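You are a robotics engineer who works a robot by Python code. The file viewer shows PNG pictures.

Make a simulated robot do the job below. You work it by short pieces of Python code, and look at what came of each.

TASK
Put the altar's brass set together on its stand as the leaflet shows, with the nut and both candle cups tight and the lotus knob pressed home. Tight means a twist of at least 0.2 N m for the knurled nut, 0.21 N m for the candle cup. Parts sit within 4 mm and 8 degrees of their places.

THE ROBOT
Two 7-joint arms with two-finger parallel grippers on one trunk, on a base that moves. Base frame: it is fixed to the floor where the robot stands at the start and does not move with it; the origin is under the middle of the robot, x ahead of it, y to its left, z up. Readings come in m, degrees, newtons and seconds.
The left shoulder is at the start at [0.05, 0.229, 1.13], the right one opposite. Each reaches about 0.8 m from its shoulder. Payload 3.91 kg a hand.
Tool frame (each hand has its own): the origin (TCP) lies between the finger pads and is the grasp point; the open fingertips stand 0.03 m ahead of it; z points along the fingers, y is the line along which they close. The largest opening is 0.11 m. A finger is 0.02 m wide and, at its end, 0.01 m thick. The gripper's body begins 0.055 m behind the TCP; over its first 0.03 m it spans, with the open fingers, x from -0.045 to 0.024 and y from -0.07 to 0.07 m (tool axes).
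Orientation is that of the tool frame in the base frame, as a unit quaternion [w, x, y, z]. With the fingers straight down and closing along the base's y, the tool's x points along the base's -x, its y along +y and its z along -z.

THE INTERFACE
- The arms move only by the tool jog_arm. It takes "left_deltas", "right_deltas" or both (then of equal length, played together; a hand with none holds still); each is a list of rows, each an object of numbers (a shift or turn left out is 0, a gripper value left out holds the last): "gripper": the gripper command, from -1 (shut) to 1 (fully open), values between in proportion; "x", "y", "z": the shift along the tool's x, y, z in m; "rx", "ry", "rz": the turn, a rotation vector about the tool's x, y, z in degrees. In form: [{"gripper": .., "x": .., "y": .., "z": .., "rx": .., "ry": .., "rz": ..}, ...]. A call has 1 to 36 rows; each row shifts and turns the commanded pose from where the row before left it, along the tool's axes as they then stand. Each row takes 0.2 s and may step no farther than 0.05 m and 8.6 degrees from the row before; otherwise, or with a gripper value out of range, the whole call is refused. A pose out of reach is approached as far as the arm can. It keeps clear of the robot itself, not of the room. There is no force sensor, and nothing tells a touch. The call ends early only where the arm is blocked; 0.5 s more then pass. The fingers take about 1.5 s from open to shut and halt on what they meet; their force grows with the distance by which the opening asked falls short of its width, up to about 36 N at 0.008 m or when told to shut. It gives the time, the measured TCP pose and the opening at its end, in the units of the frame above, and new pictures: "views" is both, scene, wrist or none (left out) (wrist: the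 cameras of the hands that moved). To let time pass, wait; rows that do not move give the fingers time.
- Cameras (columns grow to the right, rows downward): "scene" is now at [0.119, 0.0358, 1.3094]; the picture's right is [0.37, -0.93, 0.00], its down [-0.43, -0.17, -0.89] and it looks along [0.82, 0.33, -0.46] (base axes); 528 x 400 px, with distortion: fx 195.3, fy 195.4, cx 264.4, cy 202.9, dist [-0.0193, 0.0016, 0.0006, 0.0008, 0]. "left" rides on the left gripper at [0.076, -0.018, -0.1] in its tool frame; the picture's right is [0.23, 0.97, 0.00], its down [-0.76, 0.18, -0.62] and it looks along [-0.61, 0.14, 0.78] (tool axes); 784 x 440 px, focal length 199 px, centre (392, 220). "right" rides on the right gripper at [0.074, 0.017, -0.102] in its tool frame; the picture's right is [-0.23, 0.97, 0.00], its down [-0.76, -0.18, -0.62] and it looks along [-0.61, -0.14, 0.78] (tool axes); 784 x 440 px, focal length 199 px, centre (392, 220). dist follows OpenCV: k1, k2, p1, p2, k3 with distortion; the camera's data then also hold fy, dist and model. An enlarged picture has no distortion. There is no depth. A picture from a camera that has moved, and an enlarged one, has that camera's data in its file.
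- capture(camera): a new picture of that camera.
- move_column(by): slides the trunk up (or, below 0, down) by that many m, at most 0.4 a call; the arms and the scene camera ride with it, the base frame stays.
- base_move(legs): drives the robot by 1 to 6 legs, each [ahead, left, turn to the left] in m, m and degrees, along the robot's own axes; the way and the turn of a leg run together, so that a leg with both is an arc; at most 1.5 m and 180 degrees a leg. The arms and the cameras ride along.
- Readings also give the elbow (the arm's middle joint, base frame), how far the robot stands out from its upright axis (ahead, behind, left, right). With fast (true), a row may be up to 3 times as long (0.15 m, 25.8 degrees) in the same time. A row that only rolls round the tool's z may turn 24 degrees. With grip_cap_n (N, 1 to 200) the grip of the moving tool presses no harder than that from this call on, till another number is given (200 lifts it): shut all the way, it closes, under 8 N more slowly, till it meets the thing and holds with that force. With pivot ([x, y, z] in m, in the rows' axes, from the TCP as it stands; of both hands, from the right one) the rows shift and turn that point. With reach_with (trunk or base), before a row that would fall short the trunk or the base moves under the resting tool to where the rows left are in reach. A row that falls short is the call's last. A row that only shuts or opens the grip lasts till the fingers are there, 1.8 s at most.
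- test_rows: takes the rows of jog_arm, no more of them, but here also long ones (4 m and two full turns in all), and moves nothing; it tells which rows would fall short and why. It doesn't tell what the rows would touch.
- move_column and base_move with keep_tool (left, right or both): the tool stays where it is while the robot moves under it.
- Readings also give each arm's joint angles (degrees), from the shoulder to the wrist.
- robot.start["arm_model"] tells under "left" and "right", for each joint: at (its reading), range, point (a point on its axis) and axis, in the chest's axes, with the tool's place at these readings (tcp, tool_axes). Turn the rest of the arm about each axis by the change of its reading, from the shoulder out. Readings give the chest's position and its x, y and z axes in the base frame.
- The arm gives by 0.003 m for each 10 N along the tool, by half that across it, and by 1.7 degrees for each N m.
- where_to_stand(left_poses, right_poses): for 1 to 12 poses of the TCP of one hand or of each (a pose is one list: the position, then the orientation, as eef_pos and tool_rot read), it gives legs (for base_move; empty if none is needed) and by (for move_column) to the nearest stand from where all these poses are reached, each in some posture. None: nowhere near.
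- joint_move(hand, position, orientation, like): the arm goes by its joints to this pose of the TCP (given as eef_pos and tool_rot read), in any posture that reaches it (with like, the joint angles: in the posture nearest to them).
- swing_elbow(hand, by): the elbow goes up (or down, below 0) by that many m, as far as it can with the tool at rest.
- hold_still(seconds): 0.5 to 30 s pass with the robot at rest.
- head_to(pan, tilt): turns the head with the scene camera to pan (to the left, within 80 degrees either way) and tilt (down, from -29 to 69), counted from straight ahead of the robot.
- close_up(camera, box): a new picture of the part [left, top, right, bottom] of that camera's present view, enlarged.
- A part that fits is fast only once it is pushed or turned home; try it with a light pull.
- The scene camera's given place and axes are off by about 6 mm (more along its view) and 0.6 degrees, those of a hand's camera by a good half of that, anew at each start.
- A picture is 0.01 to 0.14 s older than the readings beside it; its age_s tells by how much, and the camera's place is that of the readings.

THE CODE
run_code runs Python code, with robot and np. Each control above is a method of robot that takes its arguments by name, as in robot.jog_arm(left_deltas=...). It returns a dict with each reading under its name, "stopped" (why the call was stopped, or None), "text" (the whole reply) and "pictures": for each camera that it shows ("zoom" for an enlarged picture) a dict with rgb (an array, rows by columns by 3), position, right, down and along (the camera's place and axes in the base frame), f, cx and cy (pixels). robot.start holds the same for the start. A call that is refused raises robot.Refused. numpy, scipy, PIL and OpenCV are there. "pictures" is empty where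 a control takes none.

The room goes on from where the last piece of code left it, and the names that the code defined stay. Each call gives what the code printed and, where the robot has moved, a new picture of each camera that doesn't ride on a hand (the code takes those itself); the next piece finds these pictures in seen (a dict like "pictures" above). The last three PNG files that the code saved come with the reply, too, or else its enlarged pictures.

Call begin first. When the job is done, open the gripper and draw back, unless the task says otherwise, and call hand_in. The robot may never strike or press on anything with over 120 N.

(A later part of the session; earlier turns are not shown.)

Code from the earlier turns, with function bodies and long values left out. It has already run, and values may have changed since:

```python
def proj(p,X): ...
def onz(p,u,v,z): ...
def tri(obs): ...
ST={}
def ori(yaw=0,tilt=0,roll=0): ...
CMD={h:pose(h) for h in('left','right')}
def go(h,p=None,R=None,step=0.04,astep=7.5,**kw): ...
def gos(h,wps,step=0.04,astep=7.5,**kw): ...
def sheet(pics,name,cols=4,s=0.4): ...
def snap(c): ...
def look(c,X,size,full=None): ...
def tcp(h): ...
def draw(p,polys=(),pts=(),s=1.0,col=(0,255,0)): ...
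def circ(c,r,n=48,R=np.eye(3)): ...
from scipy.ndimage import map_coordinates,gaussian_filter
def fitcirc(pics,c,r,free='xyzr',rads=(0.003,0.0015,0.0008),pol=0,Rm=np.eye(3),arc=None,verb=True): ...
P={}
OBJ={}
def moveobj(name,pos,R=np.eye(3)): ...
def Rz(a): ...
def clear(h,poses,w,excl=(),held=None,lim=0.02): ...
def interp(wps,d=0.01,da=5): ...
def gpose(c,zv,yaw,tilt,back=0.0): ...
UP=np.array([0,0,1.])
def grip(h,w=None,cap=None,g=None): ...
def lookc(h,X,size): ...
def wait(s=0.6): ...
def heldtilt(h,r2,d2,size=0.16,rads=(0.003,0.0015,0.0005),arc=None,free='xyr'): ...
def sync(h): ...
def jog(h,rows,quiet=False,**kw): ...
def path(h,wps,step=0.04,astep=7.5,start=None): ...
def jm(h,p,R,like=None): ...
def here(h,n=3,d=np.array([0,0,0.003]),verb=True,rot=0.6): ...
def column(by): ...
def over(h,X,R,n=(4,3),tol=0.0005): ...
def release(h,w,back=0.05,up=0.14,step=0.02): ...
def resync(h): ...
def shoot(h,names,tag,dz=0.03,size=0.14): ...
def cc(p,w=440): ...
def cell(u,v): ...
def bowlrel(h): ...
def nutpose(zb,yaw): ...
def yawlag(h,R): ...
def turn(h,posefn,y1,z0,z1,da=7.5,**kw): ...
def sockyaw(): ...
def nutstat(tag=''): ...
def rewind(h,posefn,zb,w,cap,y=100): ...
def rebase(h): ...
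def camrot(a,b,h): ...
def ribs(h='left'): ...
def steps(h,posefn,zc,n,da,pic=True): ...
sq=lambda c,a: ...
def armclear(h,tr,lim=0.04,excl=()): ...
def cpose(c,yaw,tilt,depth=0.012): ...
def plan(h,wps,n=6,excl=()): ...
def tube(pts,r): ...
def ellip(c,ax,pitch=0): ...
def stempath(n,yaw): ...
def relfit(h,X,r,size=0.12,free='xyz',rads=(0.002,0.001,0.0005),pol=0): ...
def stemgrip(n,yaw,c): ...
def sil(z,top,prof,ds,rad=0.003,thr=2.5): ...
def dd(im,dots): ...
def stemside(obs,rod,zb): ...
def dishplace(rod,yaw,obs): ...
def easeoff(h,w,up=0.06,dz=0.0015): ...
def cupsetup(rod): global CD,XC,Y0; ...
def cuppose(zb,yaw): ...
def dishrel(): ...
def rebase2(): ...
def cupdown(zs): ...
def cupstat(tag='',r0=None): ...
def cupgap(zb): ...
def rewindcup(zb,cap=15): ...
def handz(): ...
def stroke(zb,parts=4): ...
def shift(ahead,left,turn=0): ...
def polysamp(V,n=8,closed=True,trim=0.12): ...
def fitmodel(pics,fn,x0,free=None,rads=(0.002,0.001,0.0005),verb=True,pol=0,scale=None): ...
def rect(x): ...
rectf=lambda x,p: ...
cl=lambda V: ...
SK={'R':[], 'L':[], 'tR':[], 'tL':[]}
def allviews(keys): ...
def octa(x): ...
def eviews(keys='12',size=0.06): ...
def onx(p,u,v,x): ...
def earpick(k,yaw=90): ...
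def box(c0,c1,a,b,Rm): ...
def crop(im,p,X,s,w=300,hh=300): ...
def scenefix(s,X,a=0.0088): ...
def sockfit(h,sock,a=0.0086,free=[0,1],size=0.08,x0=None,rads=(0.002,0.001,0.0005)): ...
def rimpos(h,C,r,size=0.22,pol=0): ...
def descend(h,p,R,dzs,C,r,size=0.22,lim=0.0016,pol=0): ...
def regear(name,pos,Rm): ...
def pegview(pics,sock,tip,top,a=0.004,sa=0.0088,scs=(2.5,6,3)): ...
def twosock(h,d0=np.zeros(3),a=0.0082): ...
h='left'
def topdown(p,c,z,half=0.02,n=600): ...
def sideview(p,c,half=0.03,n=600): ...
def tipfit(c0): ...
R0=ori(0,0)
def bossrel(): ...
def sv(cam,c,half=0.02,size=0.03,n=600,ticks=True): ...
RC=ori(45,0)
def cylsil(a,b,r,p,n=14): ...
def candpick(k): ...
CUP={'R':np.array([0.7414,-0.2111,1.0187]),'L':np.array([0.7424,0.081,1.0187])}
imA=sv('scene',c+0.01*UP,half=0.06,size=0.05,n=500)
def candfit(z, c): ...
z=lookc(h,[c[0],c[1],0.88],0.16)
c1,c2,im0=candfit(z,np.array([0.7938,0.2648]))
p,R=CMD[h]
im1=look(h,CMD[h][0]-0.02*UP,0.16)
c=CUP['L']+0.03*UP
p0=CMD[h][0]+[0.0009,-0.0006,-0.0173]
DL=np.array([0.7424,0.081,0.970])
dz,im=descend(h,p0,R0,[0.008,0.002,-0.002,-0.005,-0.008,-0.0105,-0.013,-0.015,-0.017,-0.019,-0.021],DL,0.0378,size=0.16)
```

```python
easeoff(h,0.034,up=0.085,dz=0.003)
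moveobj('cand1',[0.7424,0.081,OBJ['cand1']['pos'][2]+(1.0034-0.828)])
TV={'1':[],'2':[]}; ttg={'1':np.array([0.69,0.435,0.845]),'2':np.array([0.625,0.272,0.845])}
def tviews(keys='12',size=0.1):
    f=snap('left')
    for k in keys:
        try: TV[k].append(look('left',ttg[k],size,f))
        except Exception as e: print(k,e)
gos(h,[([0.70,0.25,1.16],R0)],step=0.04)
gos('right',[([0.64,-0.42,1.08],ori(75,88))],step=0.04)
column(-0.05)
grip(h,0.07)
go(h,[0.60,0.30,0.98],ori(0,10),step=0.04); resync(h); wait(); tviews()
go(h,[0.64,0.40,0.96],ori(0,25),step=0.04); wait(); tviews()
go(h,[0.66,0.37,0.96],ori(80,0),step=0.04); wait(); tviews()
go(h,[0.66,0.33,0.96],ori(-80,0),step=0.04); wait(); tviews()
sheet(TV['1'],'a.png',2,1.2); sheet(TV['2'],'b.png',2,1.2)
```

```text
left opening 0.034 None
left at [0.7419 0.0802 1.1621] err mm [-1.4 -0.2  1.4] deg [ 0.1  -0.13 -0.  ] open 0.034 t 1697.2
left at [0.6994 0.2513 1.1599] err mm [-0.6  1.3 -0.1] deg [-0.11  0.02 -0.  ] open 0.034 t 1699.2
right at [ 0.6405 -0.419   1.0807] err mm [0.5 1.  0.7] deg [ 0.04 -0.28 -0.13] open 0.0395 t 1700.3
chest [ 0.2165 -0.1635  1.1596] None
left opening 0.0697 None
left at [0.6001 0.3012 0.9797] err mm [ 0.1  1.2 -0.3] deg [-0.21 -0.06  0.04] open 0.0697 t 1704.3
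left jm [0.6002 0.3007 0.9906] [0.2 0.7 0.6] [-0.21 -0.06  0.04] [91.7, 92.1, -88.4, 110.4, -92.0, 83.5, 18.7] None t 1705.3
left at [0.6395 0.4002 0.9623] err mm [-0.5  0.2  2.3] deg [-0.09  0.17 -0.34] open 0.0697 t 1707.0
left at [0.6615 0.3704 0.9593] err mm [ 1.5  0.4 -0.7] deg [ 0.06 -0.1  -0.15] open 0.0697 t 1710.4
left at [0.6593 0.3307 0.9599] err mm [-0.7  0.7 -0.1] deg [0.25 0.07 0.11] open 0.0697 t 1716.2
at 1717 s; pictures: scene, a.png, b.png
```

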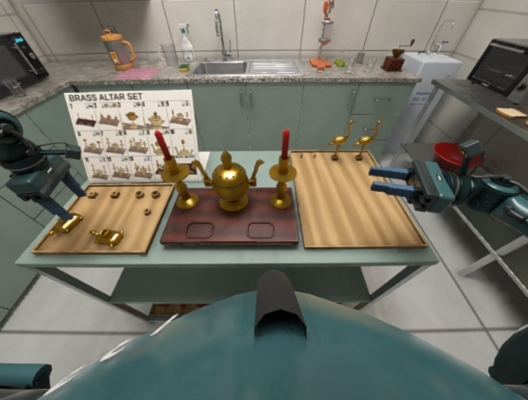

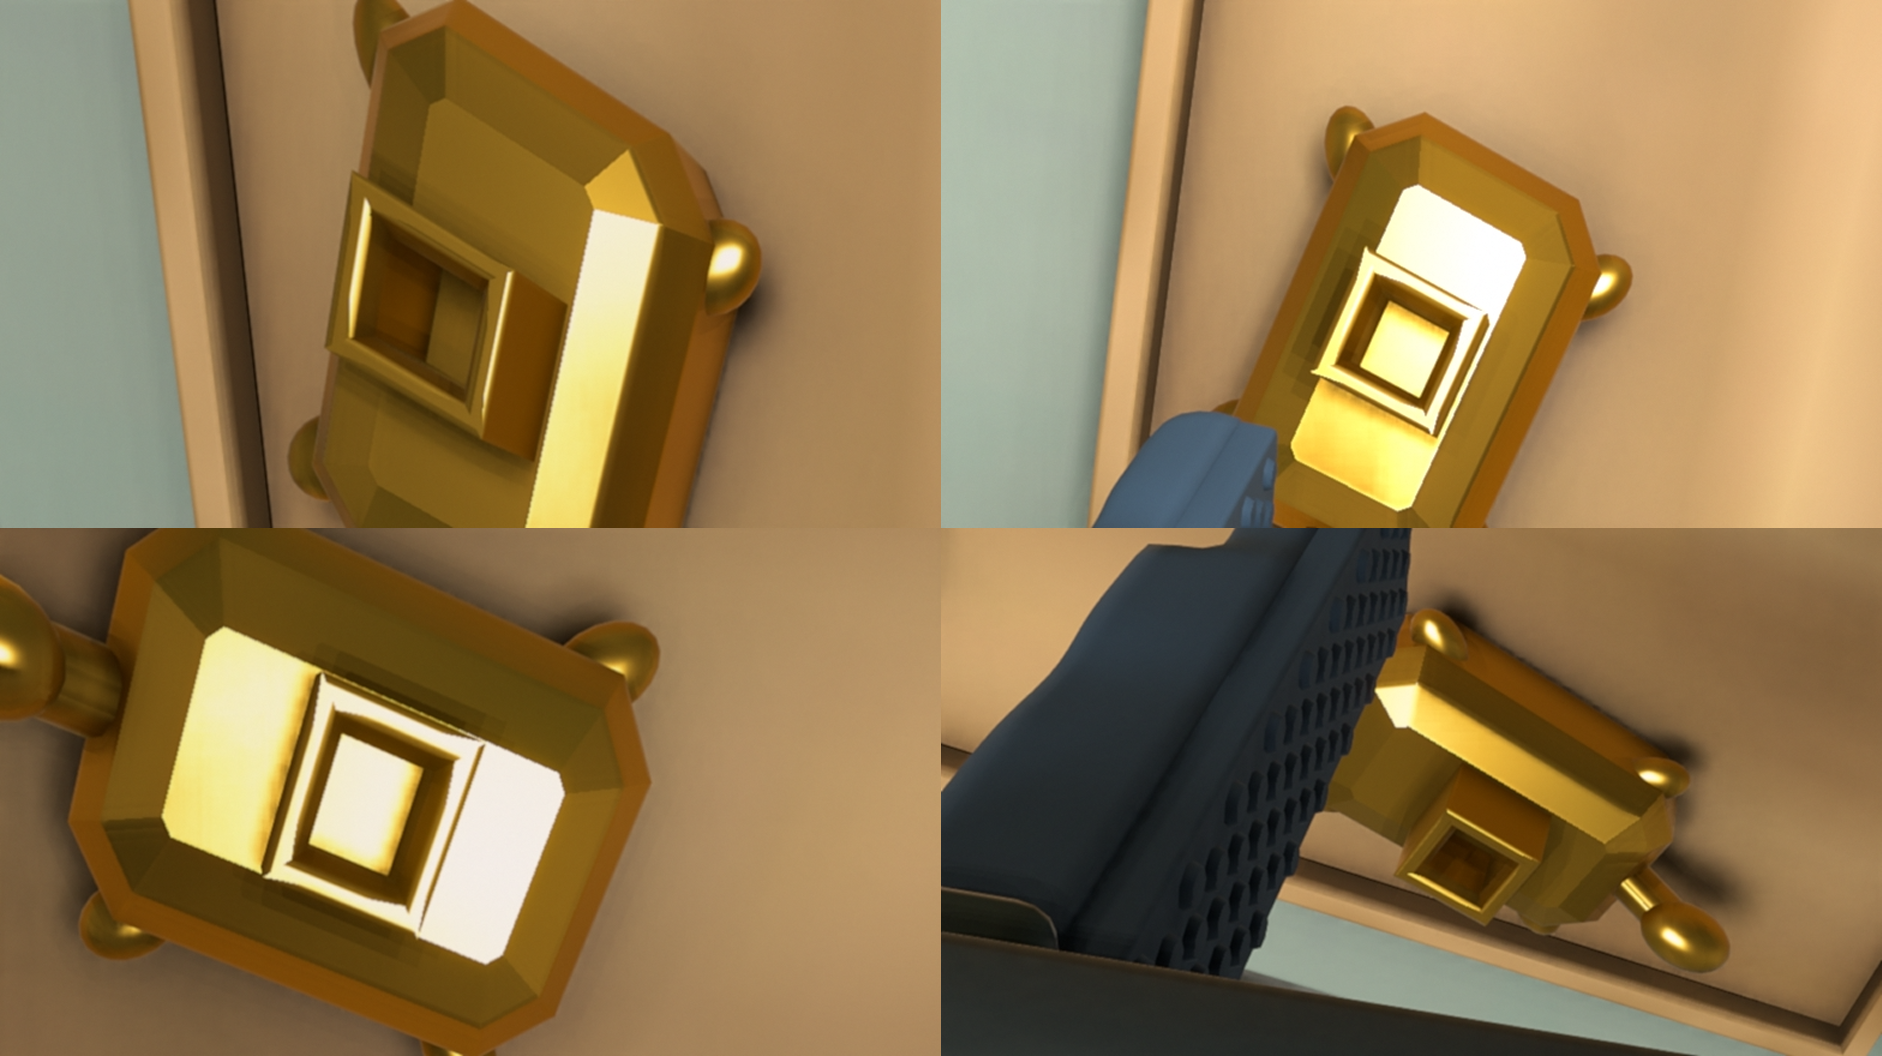

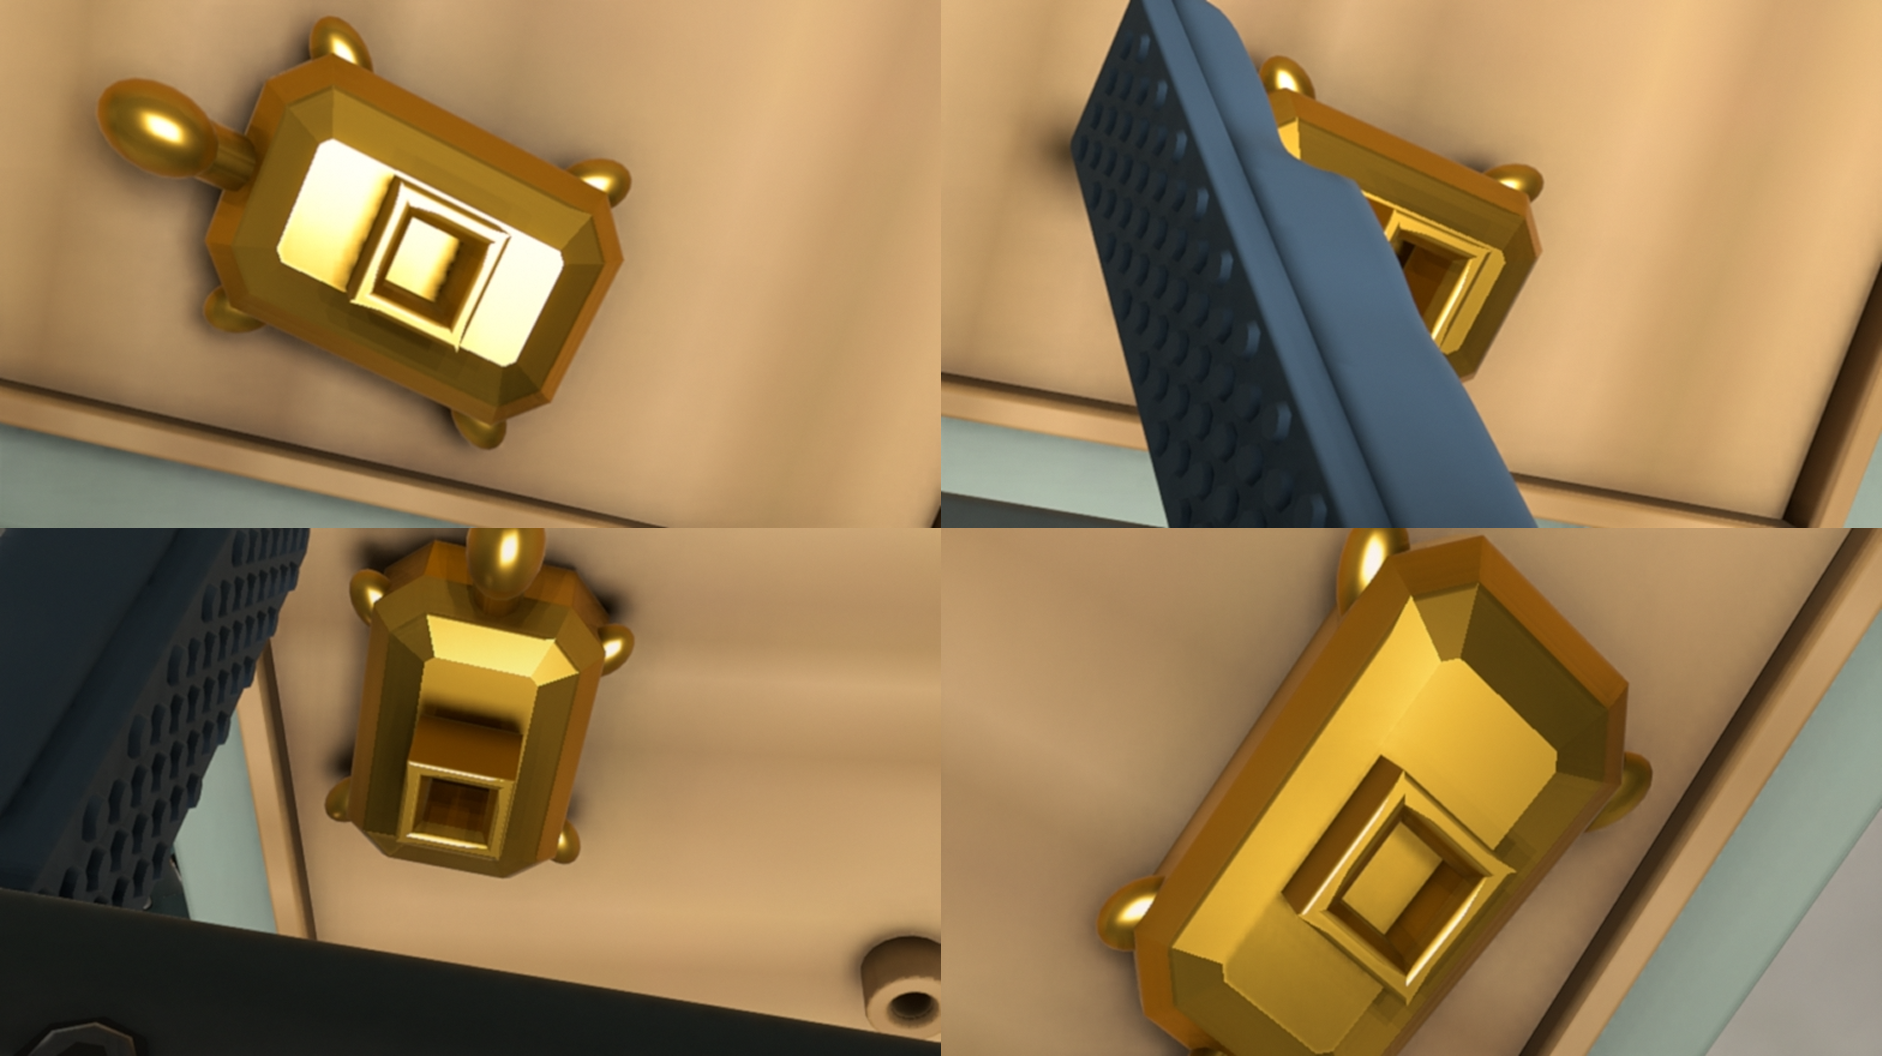

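```python
V=TV['1']; S=1.2
def t3(*obs):
    X,e=tri([(p,u/S,v/S) for p,u,v in obs]); print(np.round(X,4),np.round(e*1000,1)); return X
print('socket')
sk=[t3((V[0],355,172),(V[1],427,248),(V[2],486,215)),t3((V[0],513,270),(V[1],546,315),(V[2],420,409)),t3((V[0],482,440),(V[1],494,435),(V[2],265,349)),t3((V[0],327,346),(V[1],371,372),(V[2],320,144))]
print('plateau')
pl=[t3((V[0],446,99),(V[1],477,185),(V[2],564,265)),t3((V[0],585,184),(V[1],581,241),(V[2],504,423)),t3((V[0],594,210),(V[1],585,257),(V[2],486,436))]
print('outer')
ou=[t3((V[0],463,0),(V[1],484,113),(V[2],651,254)),t3((V[0],668,132),(V[1],637,199),(V[2],556,488)),t3((V[0],713,240),(V[1],658,270),(V[2],480,526))]
c=np.mean(sk,0); d=(sk[0]+sk[1]-sk[2]-sk[3]); ang=np.degrees(np.arctan2(d[1],d[0])); print(c,ang)
for X in sk+pl+ou: print(np.round(Rz(-ang)@(X-c)*1000,1))
```

```text
socket
[0.6885 0.4397 0.8617] [0.4 0.2 0.2]
[0.6835 0.4219 0.8622] [0.4 0.1 0.4]
[0.6655 0.4265 0.8622] [0.5 0.3 0.3]
[0.6705 0.4447 0.8617] [0.1 0.2 0.1]
plateau
[0.7004 0.4356 0.848 ] [0.3 0.3 0.1]
[0.6963 0.4195 0.8474] [0.3 0.3 0.2]
[0.6941 0.4182 0.8481] [0.4 0.3 0.1]
outer
[0.7122 0.4371 0.8395] [0.4 0.2 0.2]
[0.7054 0.4121 0.8403] [0.3 0.2 0.1]
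[0.6963 0.407  0.8387] [0.4 0.1 0.3]
[0.677  0.4332 0.862 ] -14.995668406852898
[ 9.4  9.2 -0.2]
[ 9.2 -9.2  0.3]
[-9.3 -9.4  0.2]
[-9.3  9.4 -0.2]
[ 22.    8.4 -14. ]
[ 22.2  -8.3 -14.6]
[ 20.4 -10.1 -13.9]
[ 33.   12.8 -22.5]
[ 32.9 -13.  -21.7]
[ 25.4 -20.4 -23.3]
at 1717 s; pictures: none, as the robot has not moved
```

```python
def tfn(x,p,parts='so'): # x,y,z(socket top),ang of the head, shell offset
    out=[]
    if 's' in parts: out.append(polysamp(rect([x[0],x[1],x[2],0.0091,0.0091,x[3]]),8))
    if 'o' in parts:
        c=np.array([x[0],x[1],x[2]-0.0225])+Rz(x[3])@np.array([x[4],0,0]); out.append(polysamp(octa([*c,x[5],x[6],0.0075,x[3]]),8))
    return np.vstack([o[0] for o in out]),np.vstack([o[1] for o in out])
def tdraw(p,x,s=1):
    c=np.array([x[0],x[1],x[2]-0.0225])+Rz(x[3])@np.array([x[4],0,0])
    return draw(p,[cl(rect([x[0],x[1],x[2],0.0091,0.0091,x[3]])),cl(octa([*c,x[5],x[6],0.0075,x[3]])),(cl(octa([c[0],c[1],x[2]-0.036,x[5],x[6],0.0075,x[3]])),(255,0,255))],s=s)
TX={}
TX['1']=fitmodel([TV['1'][i] for i in (1,2)],tfn,[0.677,0.4332,0.862,165,0.0001,0.033,0.0205],rads=(0.0015,0.0008,0.0005))
V=TV['2']; sk=[t3((V[0],398,176),(V[2],516,252),(V[3],1407-941,1003-528)),t3((V[0],510,234),(V[2],501,331),(V[3],1302-941,915-528)),t3((V[0],458,350),(V[2],399,313),(V[3],1405-941,770-528)),t3((V[0],351,301),(V[2],409,233),(V[3],1515-941,872-528))]
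```

```text
fit [  0.6775   0.4333   0.8617 164.6524   0.0003   0.0328   0.0209] med 0.1 n 158
[0.6319 0.2914 0.8725] [ 5.1  6.7 10.6]
[0.6356 0.2806 0.8772] [8.2 2.5 6.6]
[0.6184 0.2704 0.8545] [ 5.9  5.6 11. ]
[0.6131 0.2819 0.8485] [8.5 1.8 8.8]
at 1717 s; pictures: none, as the robot has not moved
```

```python
q=[onz(V[0],u/S,v/S,0.862) for u,v in ((398,176),(510,234),(458,350),(351,301))]; c=np.mean(q,0); d=q[0]+q[3]-q[1]-q[2]; print(c,np.degrees(np.arctan2(d[1],d[0])))
TX['2']=fitmodel([V[0],V[3]],tfn,[c[0],c[1],0.862,np.degrees(np.arctan2(d[1],d[0])),0.0003,0.0328,0.0209],rads=(0.0015,0.0008,0.0005))
sheet([tdraw(p,TX['1']) for p in TV['1'][:3]]+[tdraw(V[i],TX['2']) for i in (0,2,3)],'a.png',3,0.8)
octf=lambda x,p: polysamp(octa(x),8)
RX={}
RX['R']=fitmodel([SK['tR'][0],SK['tR'][2]],octf,[0.632,-0.149,0.855,0.0228,0.0347,0.0085,-0.3],rads=(0.001,0.0006,0.0004))
RX['L']=fitmodel([SK['tL'][1],SK['tL'][2]],octf,[0.6325,0.019,*RX['R'][2:]],free=[0,1],rads=(0.002,0.001,0.0004))
sheet([draw(SK['tR'][i],[cl(octa(RX['R']))]) for i in (0,2)]+[draw(SK['tL'][i],[cl(octa(RX['L']))]) for i in (1,2)],'b.png',2,1.2)
```

```text
[0.6248 0.2807 0.862 ] 78.55303935628226
fit [ 0.6247  0.2805  0.8638 78.551   0.0003  0.0327  0.0208] med 0.12 n 160
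fit [ 0.6318 -0.1493  0.8554  0.0229  0.0348  0.0083 -0.3011] med 0.03 n 76
fit [ 0.6336  0.0196  0.8554  0.0229  0.0348  0.0083 -0.3011] med 0.11 n 41
at 1717 s; pictures: a.png, b.png
```

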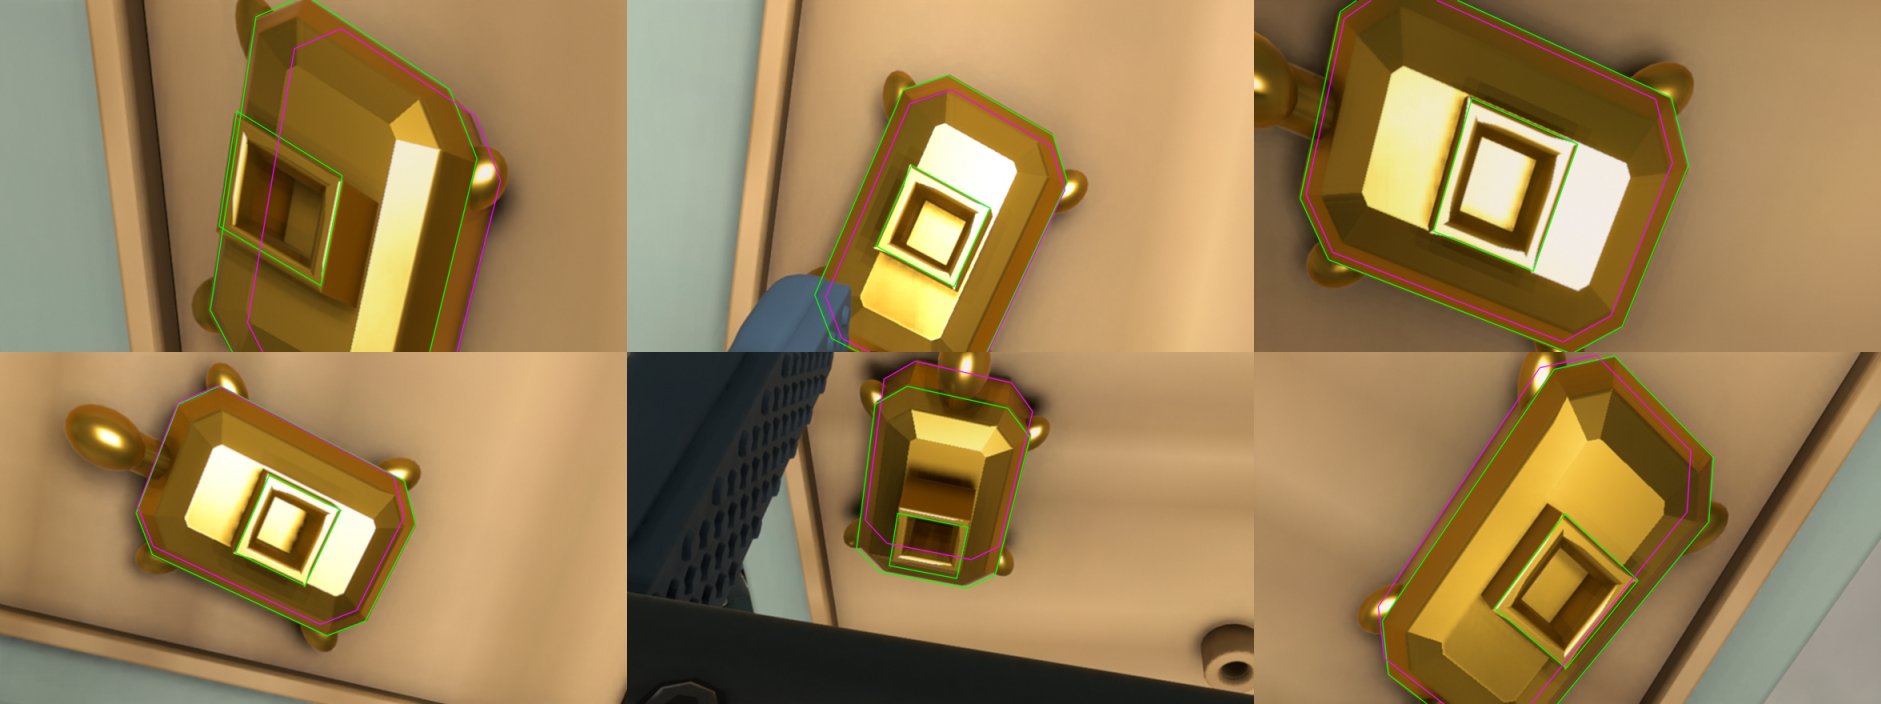

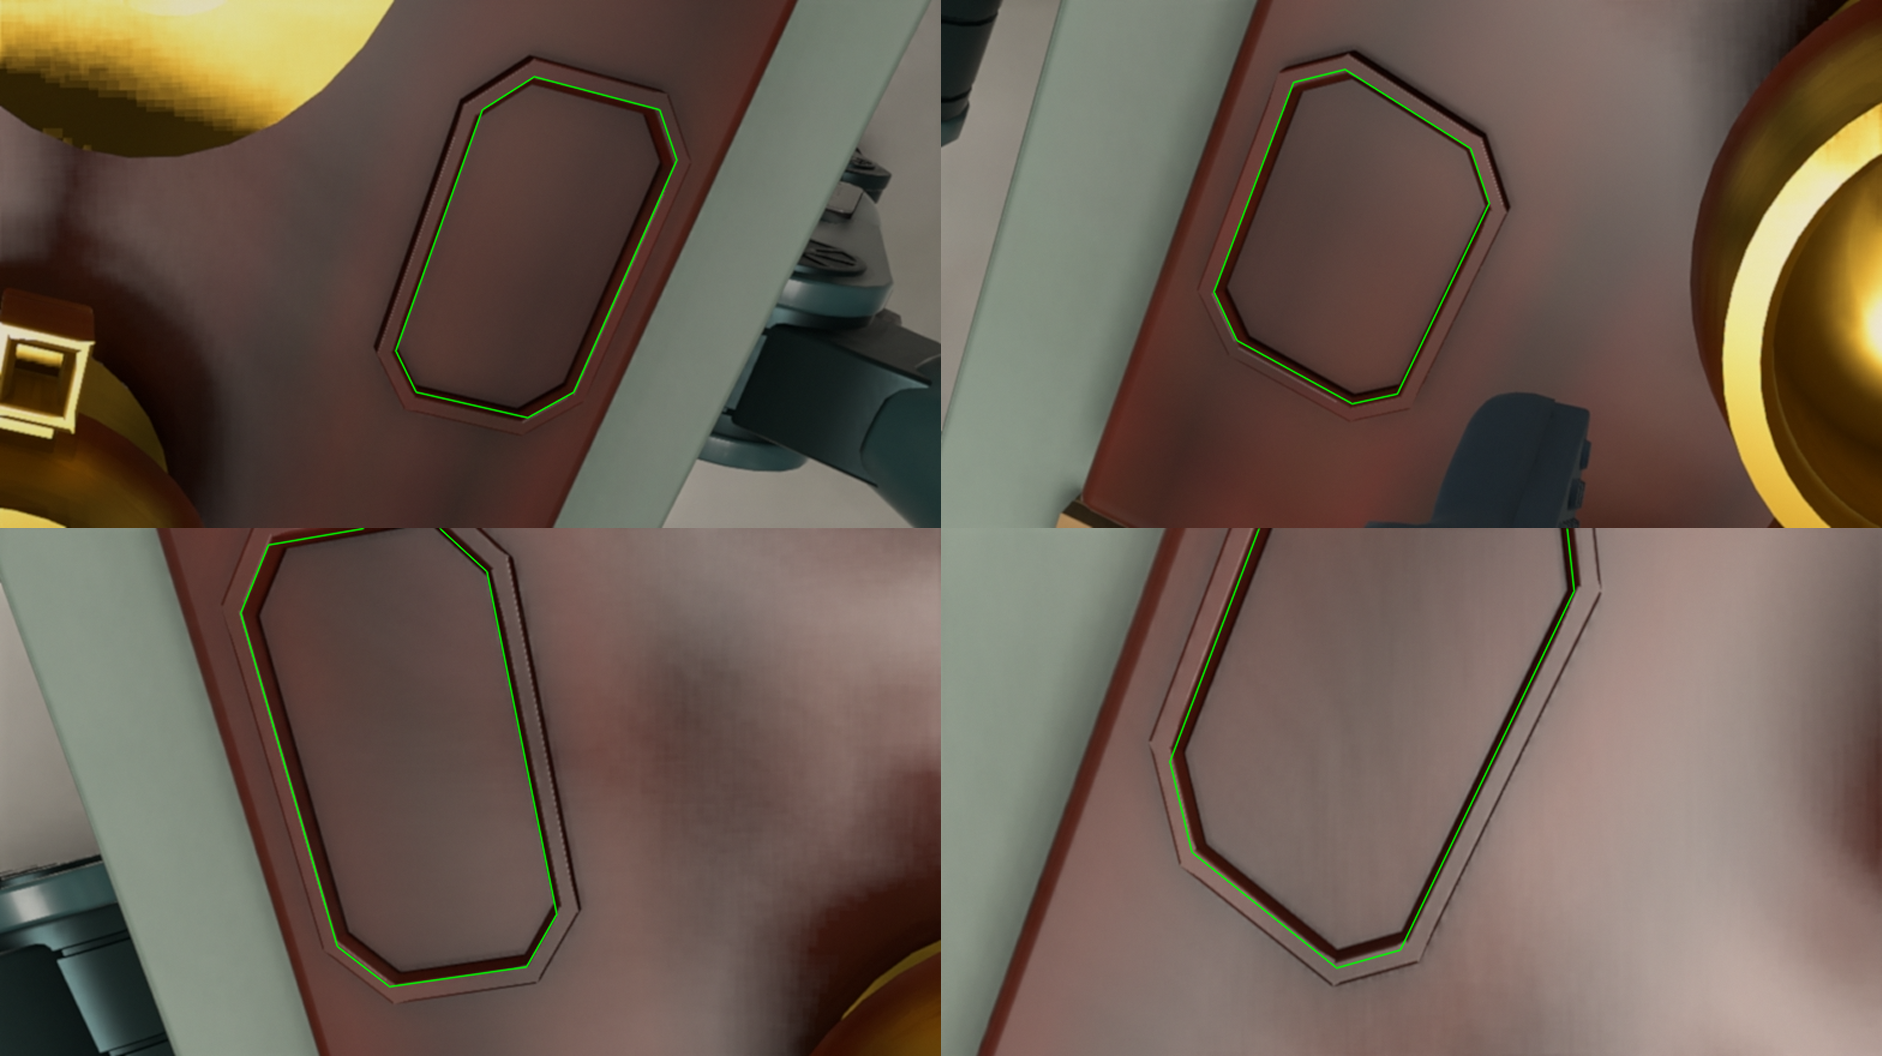

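```python
RX['L'][0]=0.633
for nm,k,rc,head,yaws in (('turt2','2','R',89.7,(-11.45,)),('turt1','1','L',269.7,(-105.35,-15.35))):
    for yaw in yaws:
        for tilt in (0,15,25):
            x=TX[k]; dl=head-x[3]
            pg,Rg=gpose(x[:3],0.8495,yaw,tilt,0.009); pp,Rp=gpose(RX[rc][:3],0.8495+0.026,yaw+dl,tilt,0.009)
            print(nm,yaw,tilt,clear('left',[(pg+j*0.02*UP,Rg) for j in range(3)],0.036,excl=(nm,'table')),clear('left',[(pp+j*0.02*UP,Rp) for j in range(4)],0.036,excl=('table','stand'),lim=0.03))
            if tilt>0: r=plan('left',[(pg+0.05*UP,Rg),(pg,Rg),(pg+0.07*UP,Rg),(np.array([0.61,0.2,0.95]),Rp),(pp+0.04*UP,Rp),(pp,Rp)],n=2)
```

```text
turt2 -11.45 0 {} {'cam-dish2': np.float64(27.1), 'cam-lid': np.float64(12.0), 'cam-bowl': np.float64(22.7), 'cam-lotus': np.float64(19.1), 'cam-ear2': np.float64(0.8)}
turt2 -11.45 15 {} {}
margin 16 [ 70.  91. -80. 111. -96.  66.  10.] -> [  85.   19.  -98.  110. -113.   83.   94.] elbow z 1.12 {}
margin 16 [ 40.  91. -50. 111. -96.  66.  10.] -> [  81.   19.  -95.  110. -116.   86.   92.] elbow z 1.07 {}
margin 2 [  40.   91.  -49.  111.   84.  -66. -170.] -> [ 78.  19. -92. 110.  63. -89. -89.] elbow z 1.07 {}
turt2 -11.45 25 {} {}
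margin 9 [ 46.  98. -62. 116. -96.  49.  10.] -> [  80.   19.  -97.  116. -128.   89.  100.] elbow z 1.07 {}
margin -66 [   7.   30.   31.  116.   42. -112.  160.] -> [   3.  -23.  -25.  116.  -40. -104.  172.] elbow z 0.88 {}
margin -148 [  6. 106. -31. 116. -90.  37.  11.] -> [ -66.  147.   60.  122. -118.   68.  117.] elbow z 1.2 {}
turt1 -105.35 0 {} {'cam-stem1': np.float64(25.7), 'cam-dish1': np.float64(13.3), 'cam-rodL': np.float64(14.9), 'cam-cup2': np.float64(1.5), 'cam-cand1': np.float64(1.8), 'cam-ear1': np.float64(1.4)}
turt1 -105.35 15 {} {}
margin 17 [  81.   59.  -83.   30.  -81.   96. -135.] -> [  76.   52.  -90.  124. -117.   82.   74.] elbow z 1.12 {}
margin -62 [ 76.  59. -70.  30.  90. -99.  46.] -> [  15.  -23.    5.  124.  -29. -115.  160.] elbow z 0.89 {}
turt1 -105.35 25 {} {}
turt1 -15.35 0 {'fing-rims': np.float64(19.2)} {'body-dish1': np.float64(15.8), 'body-lid': np.float64(7.2), 'body-bowl': np.float64(10.7)}
turt1 -15.35 15 {'fing-rims': np.float64(19.2)} {'body-lid': np.float64(0.9), 'body-bowl': np.float64(0.8), 'body-nut': np.float64(29.5), 'body-lotus': np.float64(27.1)}
margin 9 [ 58.  80. -60.  70. -87.  73. -28.] -> [  82.   38.  -94.  109. -103.   98.  162.] elbow z 1.12 {}
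turt1 -15.35 25 {'fing-rims': np.float64(19.2)} {'fing-lid': np.float64(28.0), 'fing-bowl': np.float64(26.3), 'body-lid': np.float64(0.6), 'body-bowl': np.float64(0.6), 'body-nut': np.float64(25.1), 'body-lotus': np.float64(25.3)}
margin 2 [ 48.  86. -56.  75. -77.  60. -32.] -> [  87.   30. -103.  106. -102.  102.  166.] elbow z 1.11 {}
margin -71 [ 14.  81. -13.  75. -86.  66. -31.] -> [-66. 147.  53. 108. -87.  81. 169.] elbow z 1.1 {}
at 1717 s; pictures: none, as the robot has not moved
```

```python
def tfit(z,x0,free=(0,1,3),parts='s',rads=(0.002,0.001,0.0005)):
    return fitmodel([z],lambda x,p:tfn(x,p,parts),x0,free=free,rads=rads,verb=False)
def tpick(k,yaw_off):
    x=TX[k].copy(); x[2]=0.862; grip(h,0.038)
    pg,Rg=gpose(x[:3],0.8495,x[3]+yaw_off,15,0.009)
    go(h,pg+0.07*UP,Rg,step=0.03); resync(h); go(h,pg+0.035*UP,Rg,step=0.015); wait()
    z=lookc(h,x[:3]-0.01*UP,0.13); x=tfit(z,x,parts='so'); print(np.round(x,4)); im0=tdraw(z,x)
    pg,Rg=gpose(x[:3],0.8495,x[3]+yaw_off,15,0.009); go(h,pg+0.008*UP,Rg,step=0.01); wait()
    z=lookc(h,x[:3]-0.01*UP,0.16); x=tfit(z,x,free=(0,1,2,3),parts='so',rads=(0.0015,0.0008,0.0005)); print(np.round(x,4)); im1=tdraw(z,x)
    return x,[im0,im1]
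x,ims=tpick('2',-90); sheet(ims,'a.png',2,1.2); print(ST['left_joint angles'])
```

```text
left opening 0.0378 None
left at [0.6192 0.2819 0.9509] err mm [ 1.5 -0.1 -0.2] deg [ 0.11  0.01 -0.02] open 0.0378 t 1721.1
left jm [0.6182 0.2832 0.9608] [ 0.5  1.2 -0.3] [ 0.17  0.13 -0.25] [78.5, 91.1, -81.4, 111.2, -93.3, 72.6, 9.1] None t 1721.9
left at [0.6184 0.2841 0.9156] err mm [ 0.7  2.1 -0.5] deg [ 0.16  0.13 -0.13] open 0.0378 t 1722.9
[ 0.6242  0.2802  0.862  79.9331  0.0003  0.0327  0.0208]
left at [0.6181 0.2808 0.8888] err mm [ 0.9 -0.6 -0.3] deg [ 0.08  0.14 -0.02] open 0.0378 t 1724.4
[ 0.6237  0.2796  0.8623 79.0444  0.0003  0.0327  0.0208]
[70.7, 88.8, -86.7, 109.2, -99.1, 60.6, 12.4]
at 1725 s; pictures: scene, a.png
```

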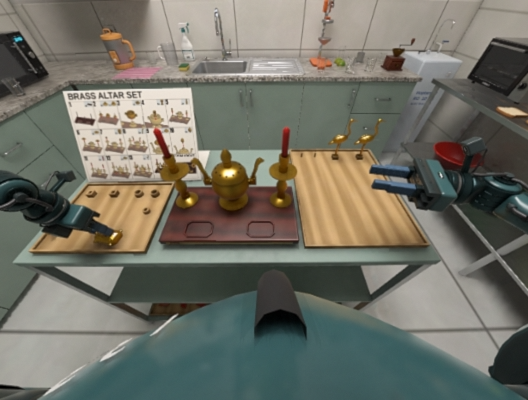

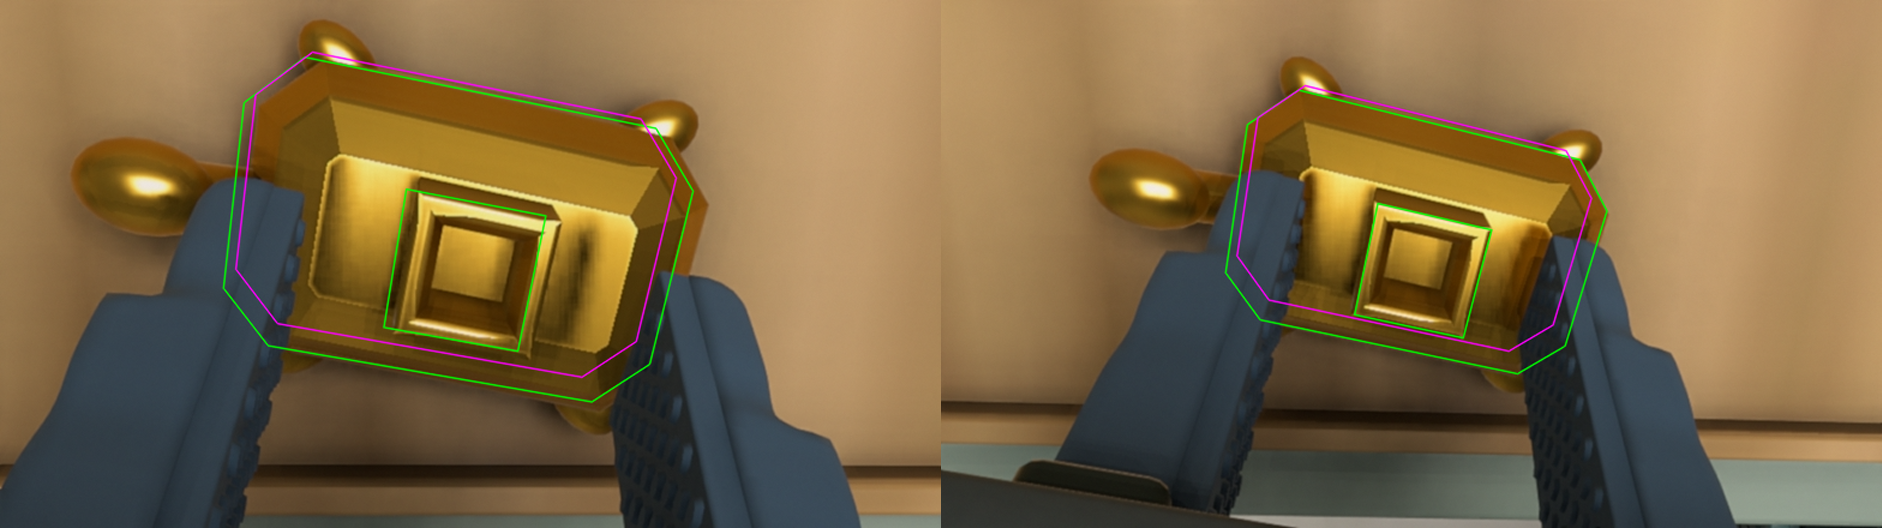

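```python
def tgrab(x,yaw_off,ang):
    pg,Rg=gpose(x[:3],x[2]-0.0125,ang+yaw_off,15,0.009); go(h,pg,Rg,step=0.005); wait()
    grip(h,g=-1,cap=32); wait(); go(h,pg+0.035*UP,step=0.006); wait()
    return theld(Rg.T@(x[:3]-pg),Rg.T@Rz(ang))
def theld(ct,Rt0):
    t,R=tcp(h); z=look(h,t+R@ct-0.01*UP,0.16); t,R=z['tcp']; c=t+R@ct; Rw=R@Rt0; ang=np.degrees(np.arctan2(Rw[1,0],Rw[0,0]))
    x=tfit(z,[*c,ang,0.0003,0.0328,0.0209],free=(0,1,2,3),parts='so',rads=(0.0015,0.0008,0.0005)); ct=R.T@(x[:3]-t); print('in tool',np.round(ct*1000,2),'moved',np.round((x[:3]-c)*1000,2),'turn',round(x[3]-ang,2))
    return ct,R.T@Rz(x[3]-ang)@Rw,tdraw(z,x)
ctT,RtT,im=tgrab(x,-90,78.8)
sheet([im,look('scene',CMD[h][0]-0.04*UP,0.05)],'a.png',2,1.2)
```

```text
left at [0.618  0.2815 0.8825] err mm [1.3 0.5 1.1] deg [0.06 0.03 0.19] open 0.038 t 1725.7
left opening 0.0185 None
left at [0.618  0.2819 0.9155] err mm [ 1.2  0.9 -0.9] deg [0.06 0.03 0.19] open 0.0185 t 1729.8
in tool [ 1.84  0.25 22.14] moved [ 0.35 -0.32 -1.85] turn 0.64
at 1730 s; pictures: scene, a.png
```

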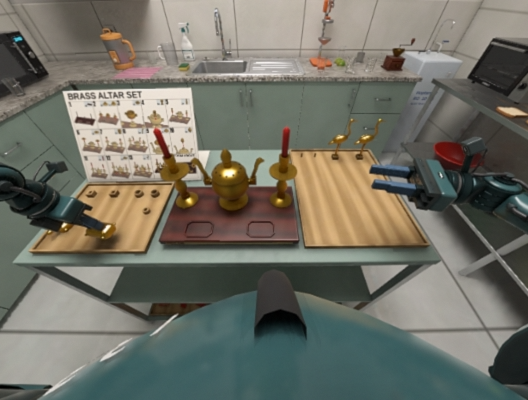

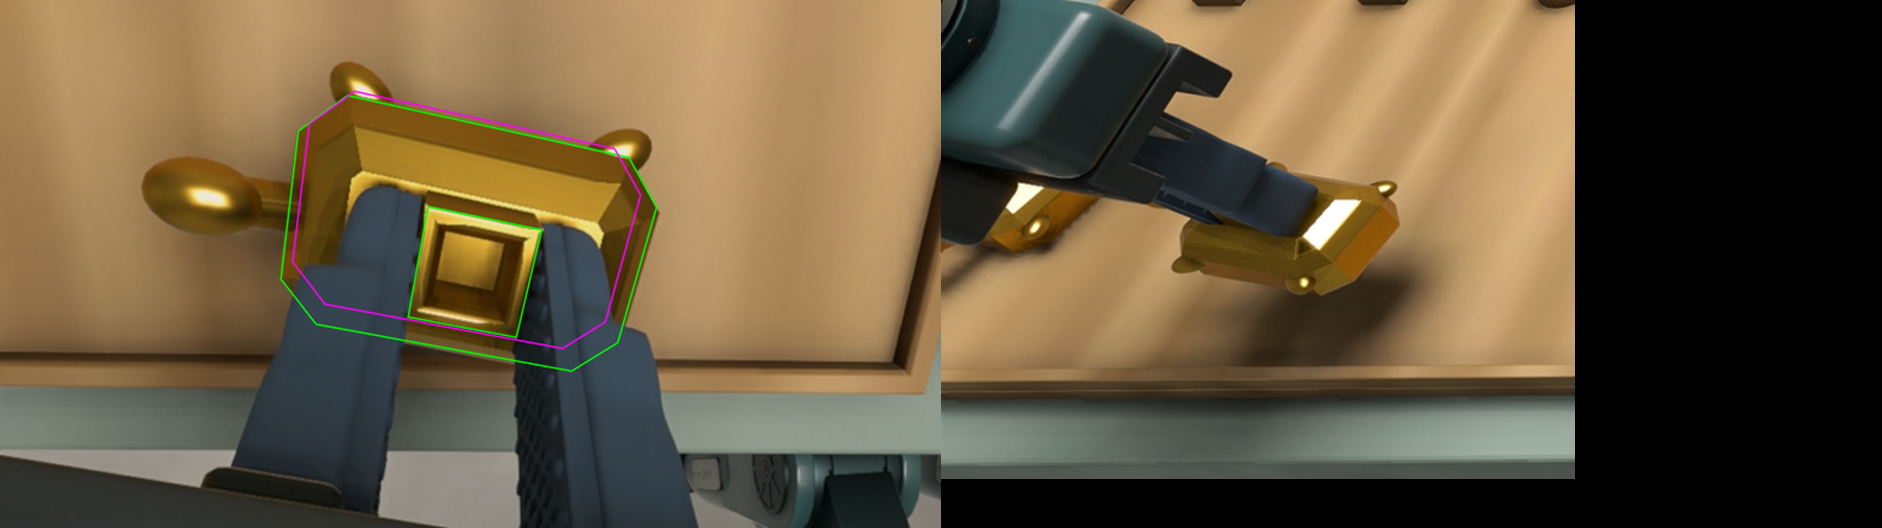

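```python
def tpose(c,head):  # socket top at c, head direction
    R=Rz(head)@RtT.T; return np.array(c)-R@ctT,R
def rfit(rc,x0=None,cmd=True,size=0.13):
    z=(lookc if cmd else look)(h,RX[rc][:3],size); x=fitmodel([z],octf,RX[rc] if x0 is None else x0,free=[0,1,6],rads=(0.0012,0.0007,0.0004)); return x,draw(z,[cl(octa(x))])
grip('right',0.1)
wps=[tpose([0.62,0.27,0.93],84),tpose([0.615,0.15,0.93],89.7),tpose([0.615,-0.06,0.925],89.7)]
print(clear(h,interp([CMD[h]]+wps) if False else wps,0.02,excl=('table','turt2'),lim=0.04))
gos(h,wps,step=0.025); resync(h); wait()
xr,im=rfit('R'); sheet([im,look('right',RX['R'][:3]+0.02*UP,0.07)],'a.png',2,1.2); print(ST['left_joint angles'])
```

```text
right opening 0.0999 None
{}
left at [ 0.6079 -0.0582  0.946 ] err mm [0.4 1.4 0.1] deg [ 0.12 -0.1  -0.19] open 0.0185 t 1735.2
left jm [ 0.6086 -0.0589  0.9549] [ 1.1  0.7 -1. ] [-0.01  0.04  0.14] [79.1, 37.4, -82.4, 124.9, -111.6, 94.4, 84.5] None t 1735.9
fit [ 0.6313 -0.149   0.8554  0.0229  0.0348  0.0083 -1.1485] med 0.07 n 34
[79.1, 37.4, -82.5, 124.9, -111.7, 94.4, 84.6]
at 1737 s; pictures: scene, a.png
```

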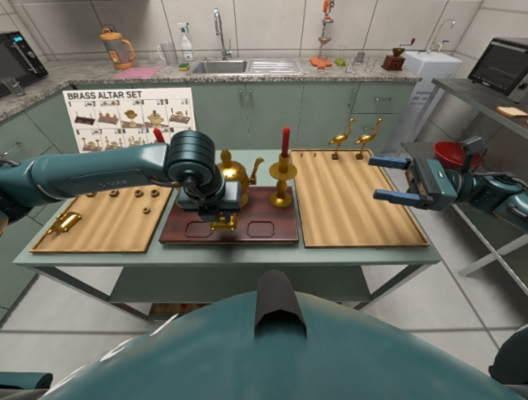

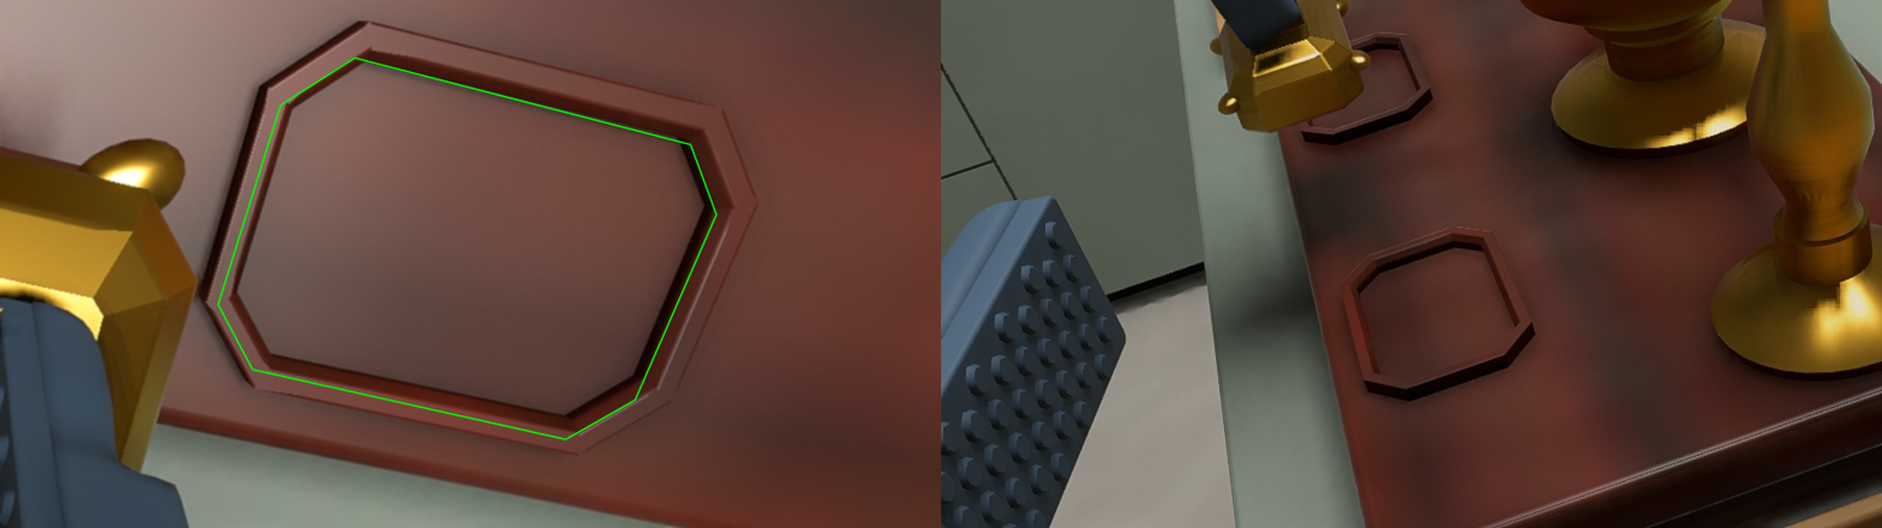

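```python
xb=fitmodel([SK['tR'][0],SK['tR'][2]],octf,[*RX['R'][:2],0.8515,0.0215,0.0335,0.0078,-0.3],free=[2,3,4,5],rads=(0.0007,0.0005,0.0004))
def recfn(x,p):
    A=polysamp(octa([x[0],x[1],x[2],*RX['R'][3:6],x[3]]),8); Bq=polysamp(octa([x[0],x[1],x[2]+xb[2]-0.8554,*xb[3:6],x[3]]),8)
    return np.vstack([A[0],Bq[0]]),np.vstack([A[1],Bq[1]])
def search(z,fn,x0,idx=(0,1),span=0.004,st=0.0004):
    g=gaussian_filter(z['rgb'].astype(np.float32),(1,1,0)); best=(-1,None)
    for a in np.arange(-span,span+1e-9,st):
        for b in np.arange(-span,span+1e-9,st):
            x=np.array(x0,float); x[idx[0]]+=a; x[idx[1]]+=b; X,Tg=fn(x,z); Pp=proj(z,X)-0.5; Tt=proj(z,X+Tg*1e-4)-0.5-Pp; Tt/=np.linalg.norm(Tt,axis=1)[:,None]; Nn=np.c_[Tt[:,1],-Tt[:,0]]
            sm=lambda Q:np.stack([map_coordinates(g[...,c],[Q[:,1],Q[:,0]],order=1,mode='nearest') for c in range(3)],-1)
            sc=np.sqrt(np.linalg.norm(sm(Pp+Nn)-sm(Pp-Nn),axis=1)).mean()
            if sc>best[0]: best=(sc,x)
    return best[1]
def rfit(rc,cmd=True,size=0.13):
    z=(lookc if cmd else look)(h,RX[rc][:3],size); x=search(z,recfn,[*RX[rc][:3],-0.3]); x=fitmodel([z],recfn,x,free=[0,1,2,3],rads=(0.0005,0.0004))
    return x,draw(z,[cl(octa([*x[:3],*RX['R'][3:6],x[3]])),(cl(octa([x[0],x[1],x[2]+xb[2]-0.8554,*xb[3:6],x[3]])),(255,0,255))])
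xr,im=rfit('R'); print((tcp(h)[0]-CMD[h][0])*1000); sheet([im],'a.png',1,1.3)
```

```text
fit [ 0.6318 -0.1493  0.8505  0.0214  0.0332  0.0071 -0.3   ] med 0.05 n 82
fit [ 0.6323 -0.151   0.8559  0.2235] med 0.11 n 99
[ 0.9534  0.6278 -0.1699]
at 1737 s; pictures: a.png
```

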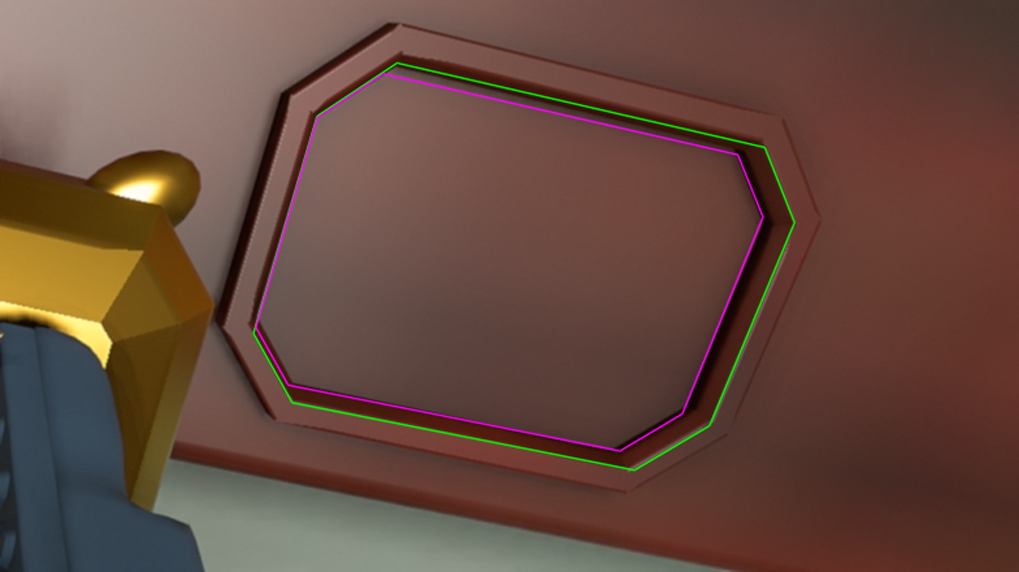

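```python
XR=np.array([0.6326,-0.1508]); hd=89.9
p,R=tpose([*XR,0.925],hd); go(h,p,R,step=0.02); p,R=tpose([*XR,0.899],hd); go(h,p,R,step=0.01); wait()
ctT,RtT,im=theld(ctT,RtT)
def tshow(rc,cams=('scene','right')):
    t,R=tcp(h); c=t+R@ctT; Rw=R@RtT; x=[*c,np.degrees(np.arctan2(Rw[1,0],Rw[0,0])),0.0003,0.0328,0.0209]; print('turtle',np.round(x[:4],4)); out=[]
    for cam in cams:
        z=look(cam,RX[rc][:3]+0.01*UP,0.05); z2=dict(z); z2['rgb']=tdraw(z,x); out.append(draw(z2,[(cl(octa(RX[rc])),(0,255,255))]))
        out.append(z['rgb'])
    return out
sheet([im]+tshow('R'),'a.png',2,1.2)
```

```text
left at [ 0.625  -0.1494  0.9458] err mm [-0.1  1.  -0.1] deg [ 0.1   0.02 -0.05] open 0.0185 t 1738.0
left at [ 0.6269 -0.1505  0.9191] err mm [ 1.8 -0.  -0.8] deg [-0.02  0.04 -0.06] open 0.0185 t 1739.0
in tool [ 2.38  0.29 20.64] moved [ 0.13 -0.04  1.59] turn -0.66
turtle [ 0.6344 -0.1503  0.8999 89.2197]
at 1740 s; pictures: scene, a.png
```

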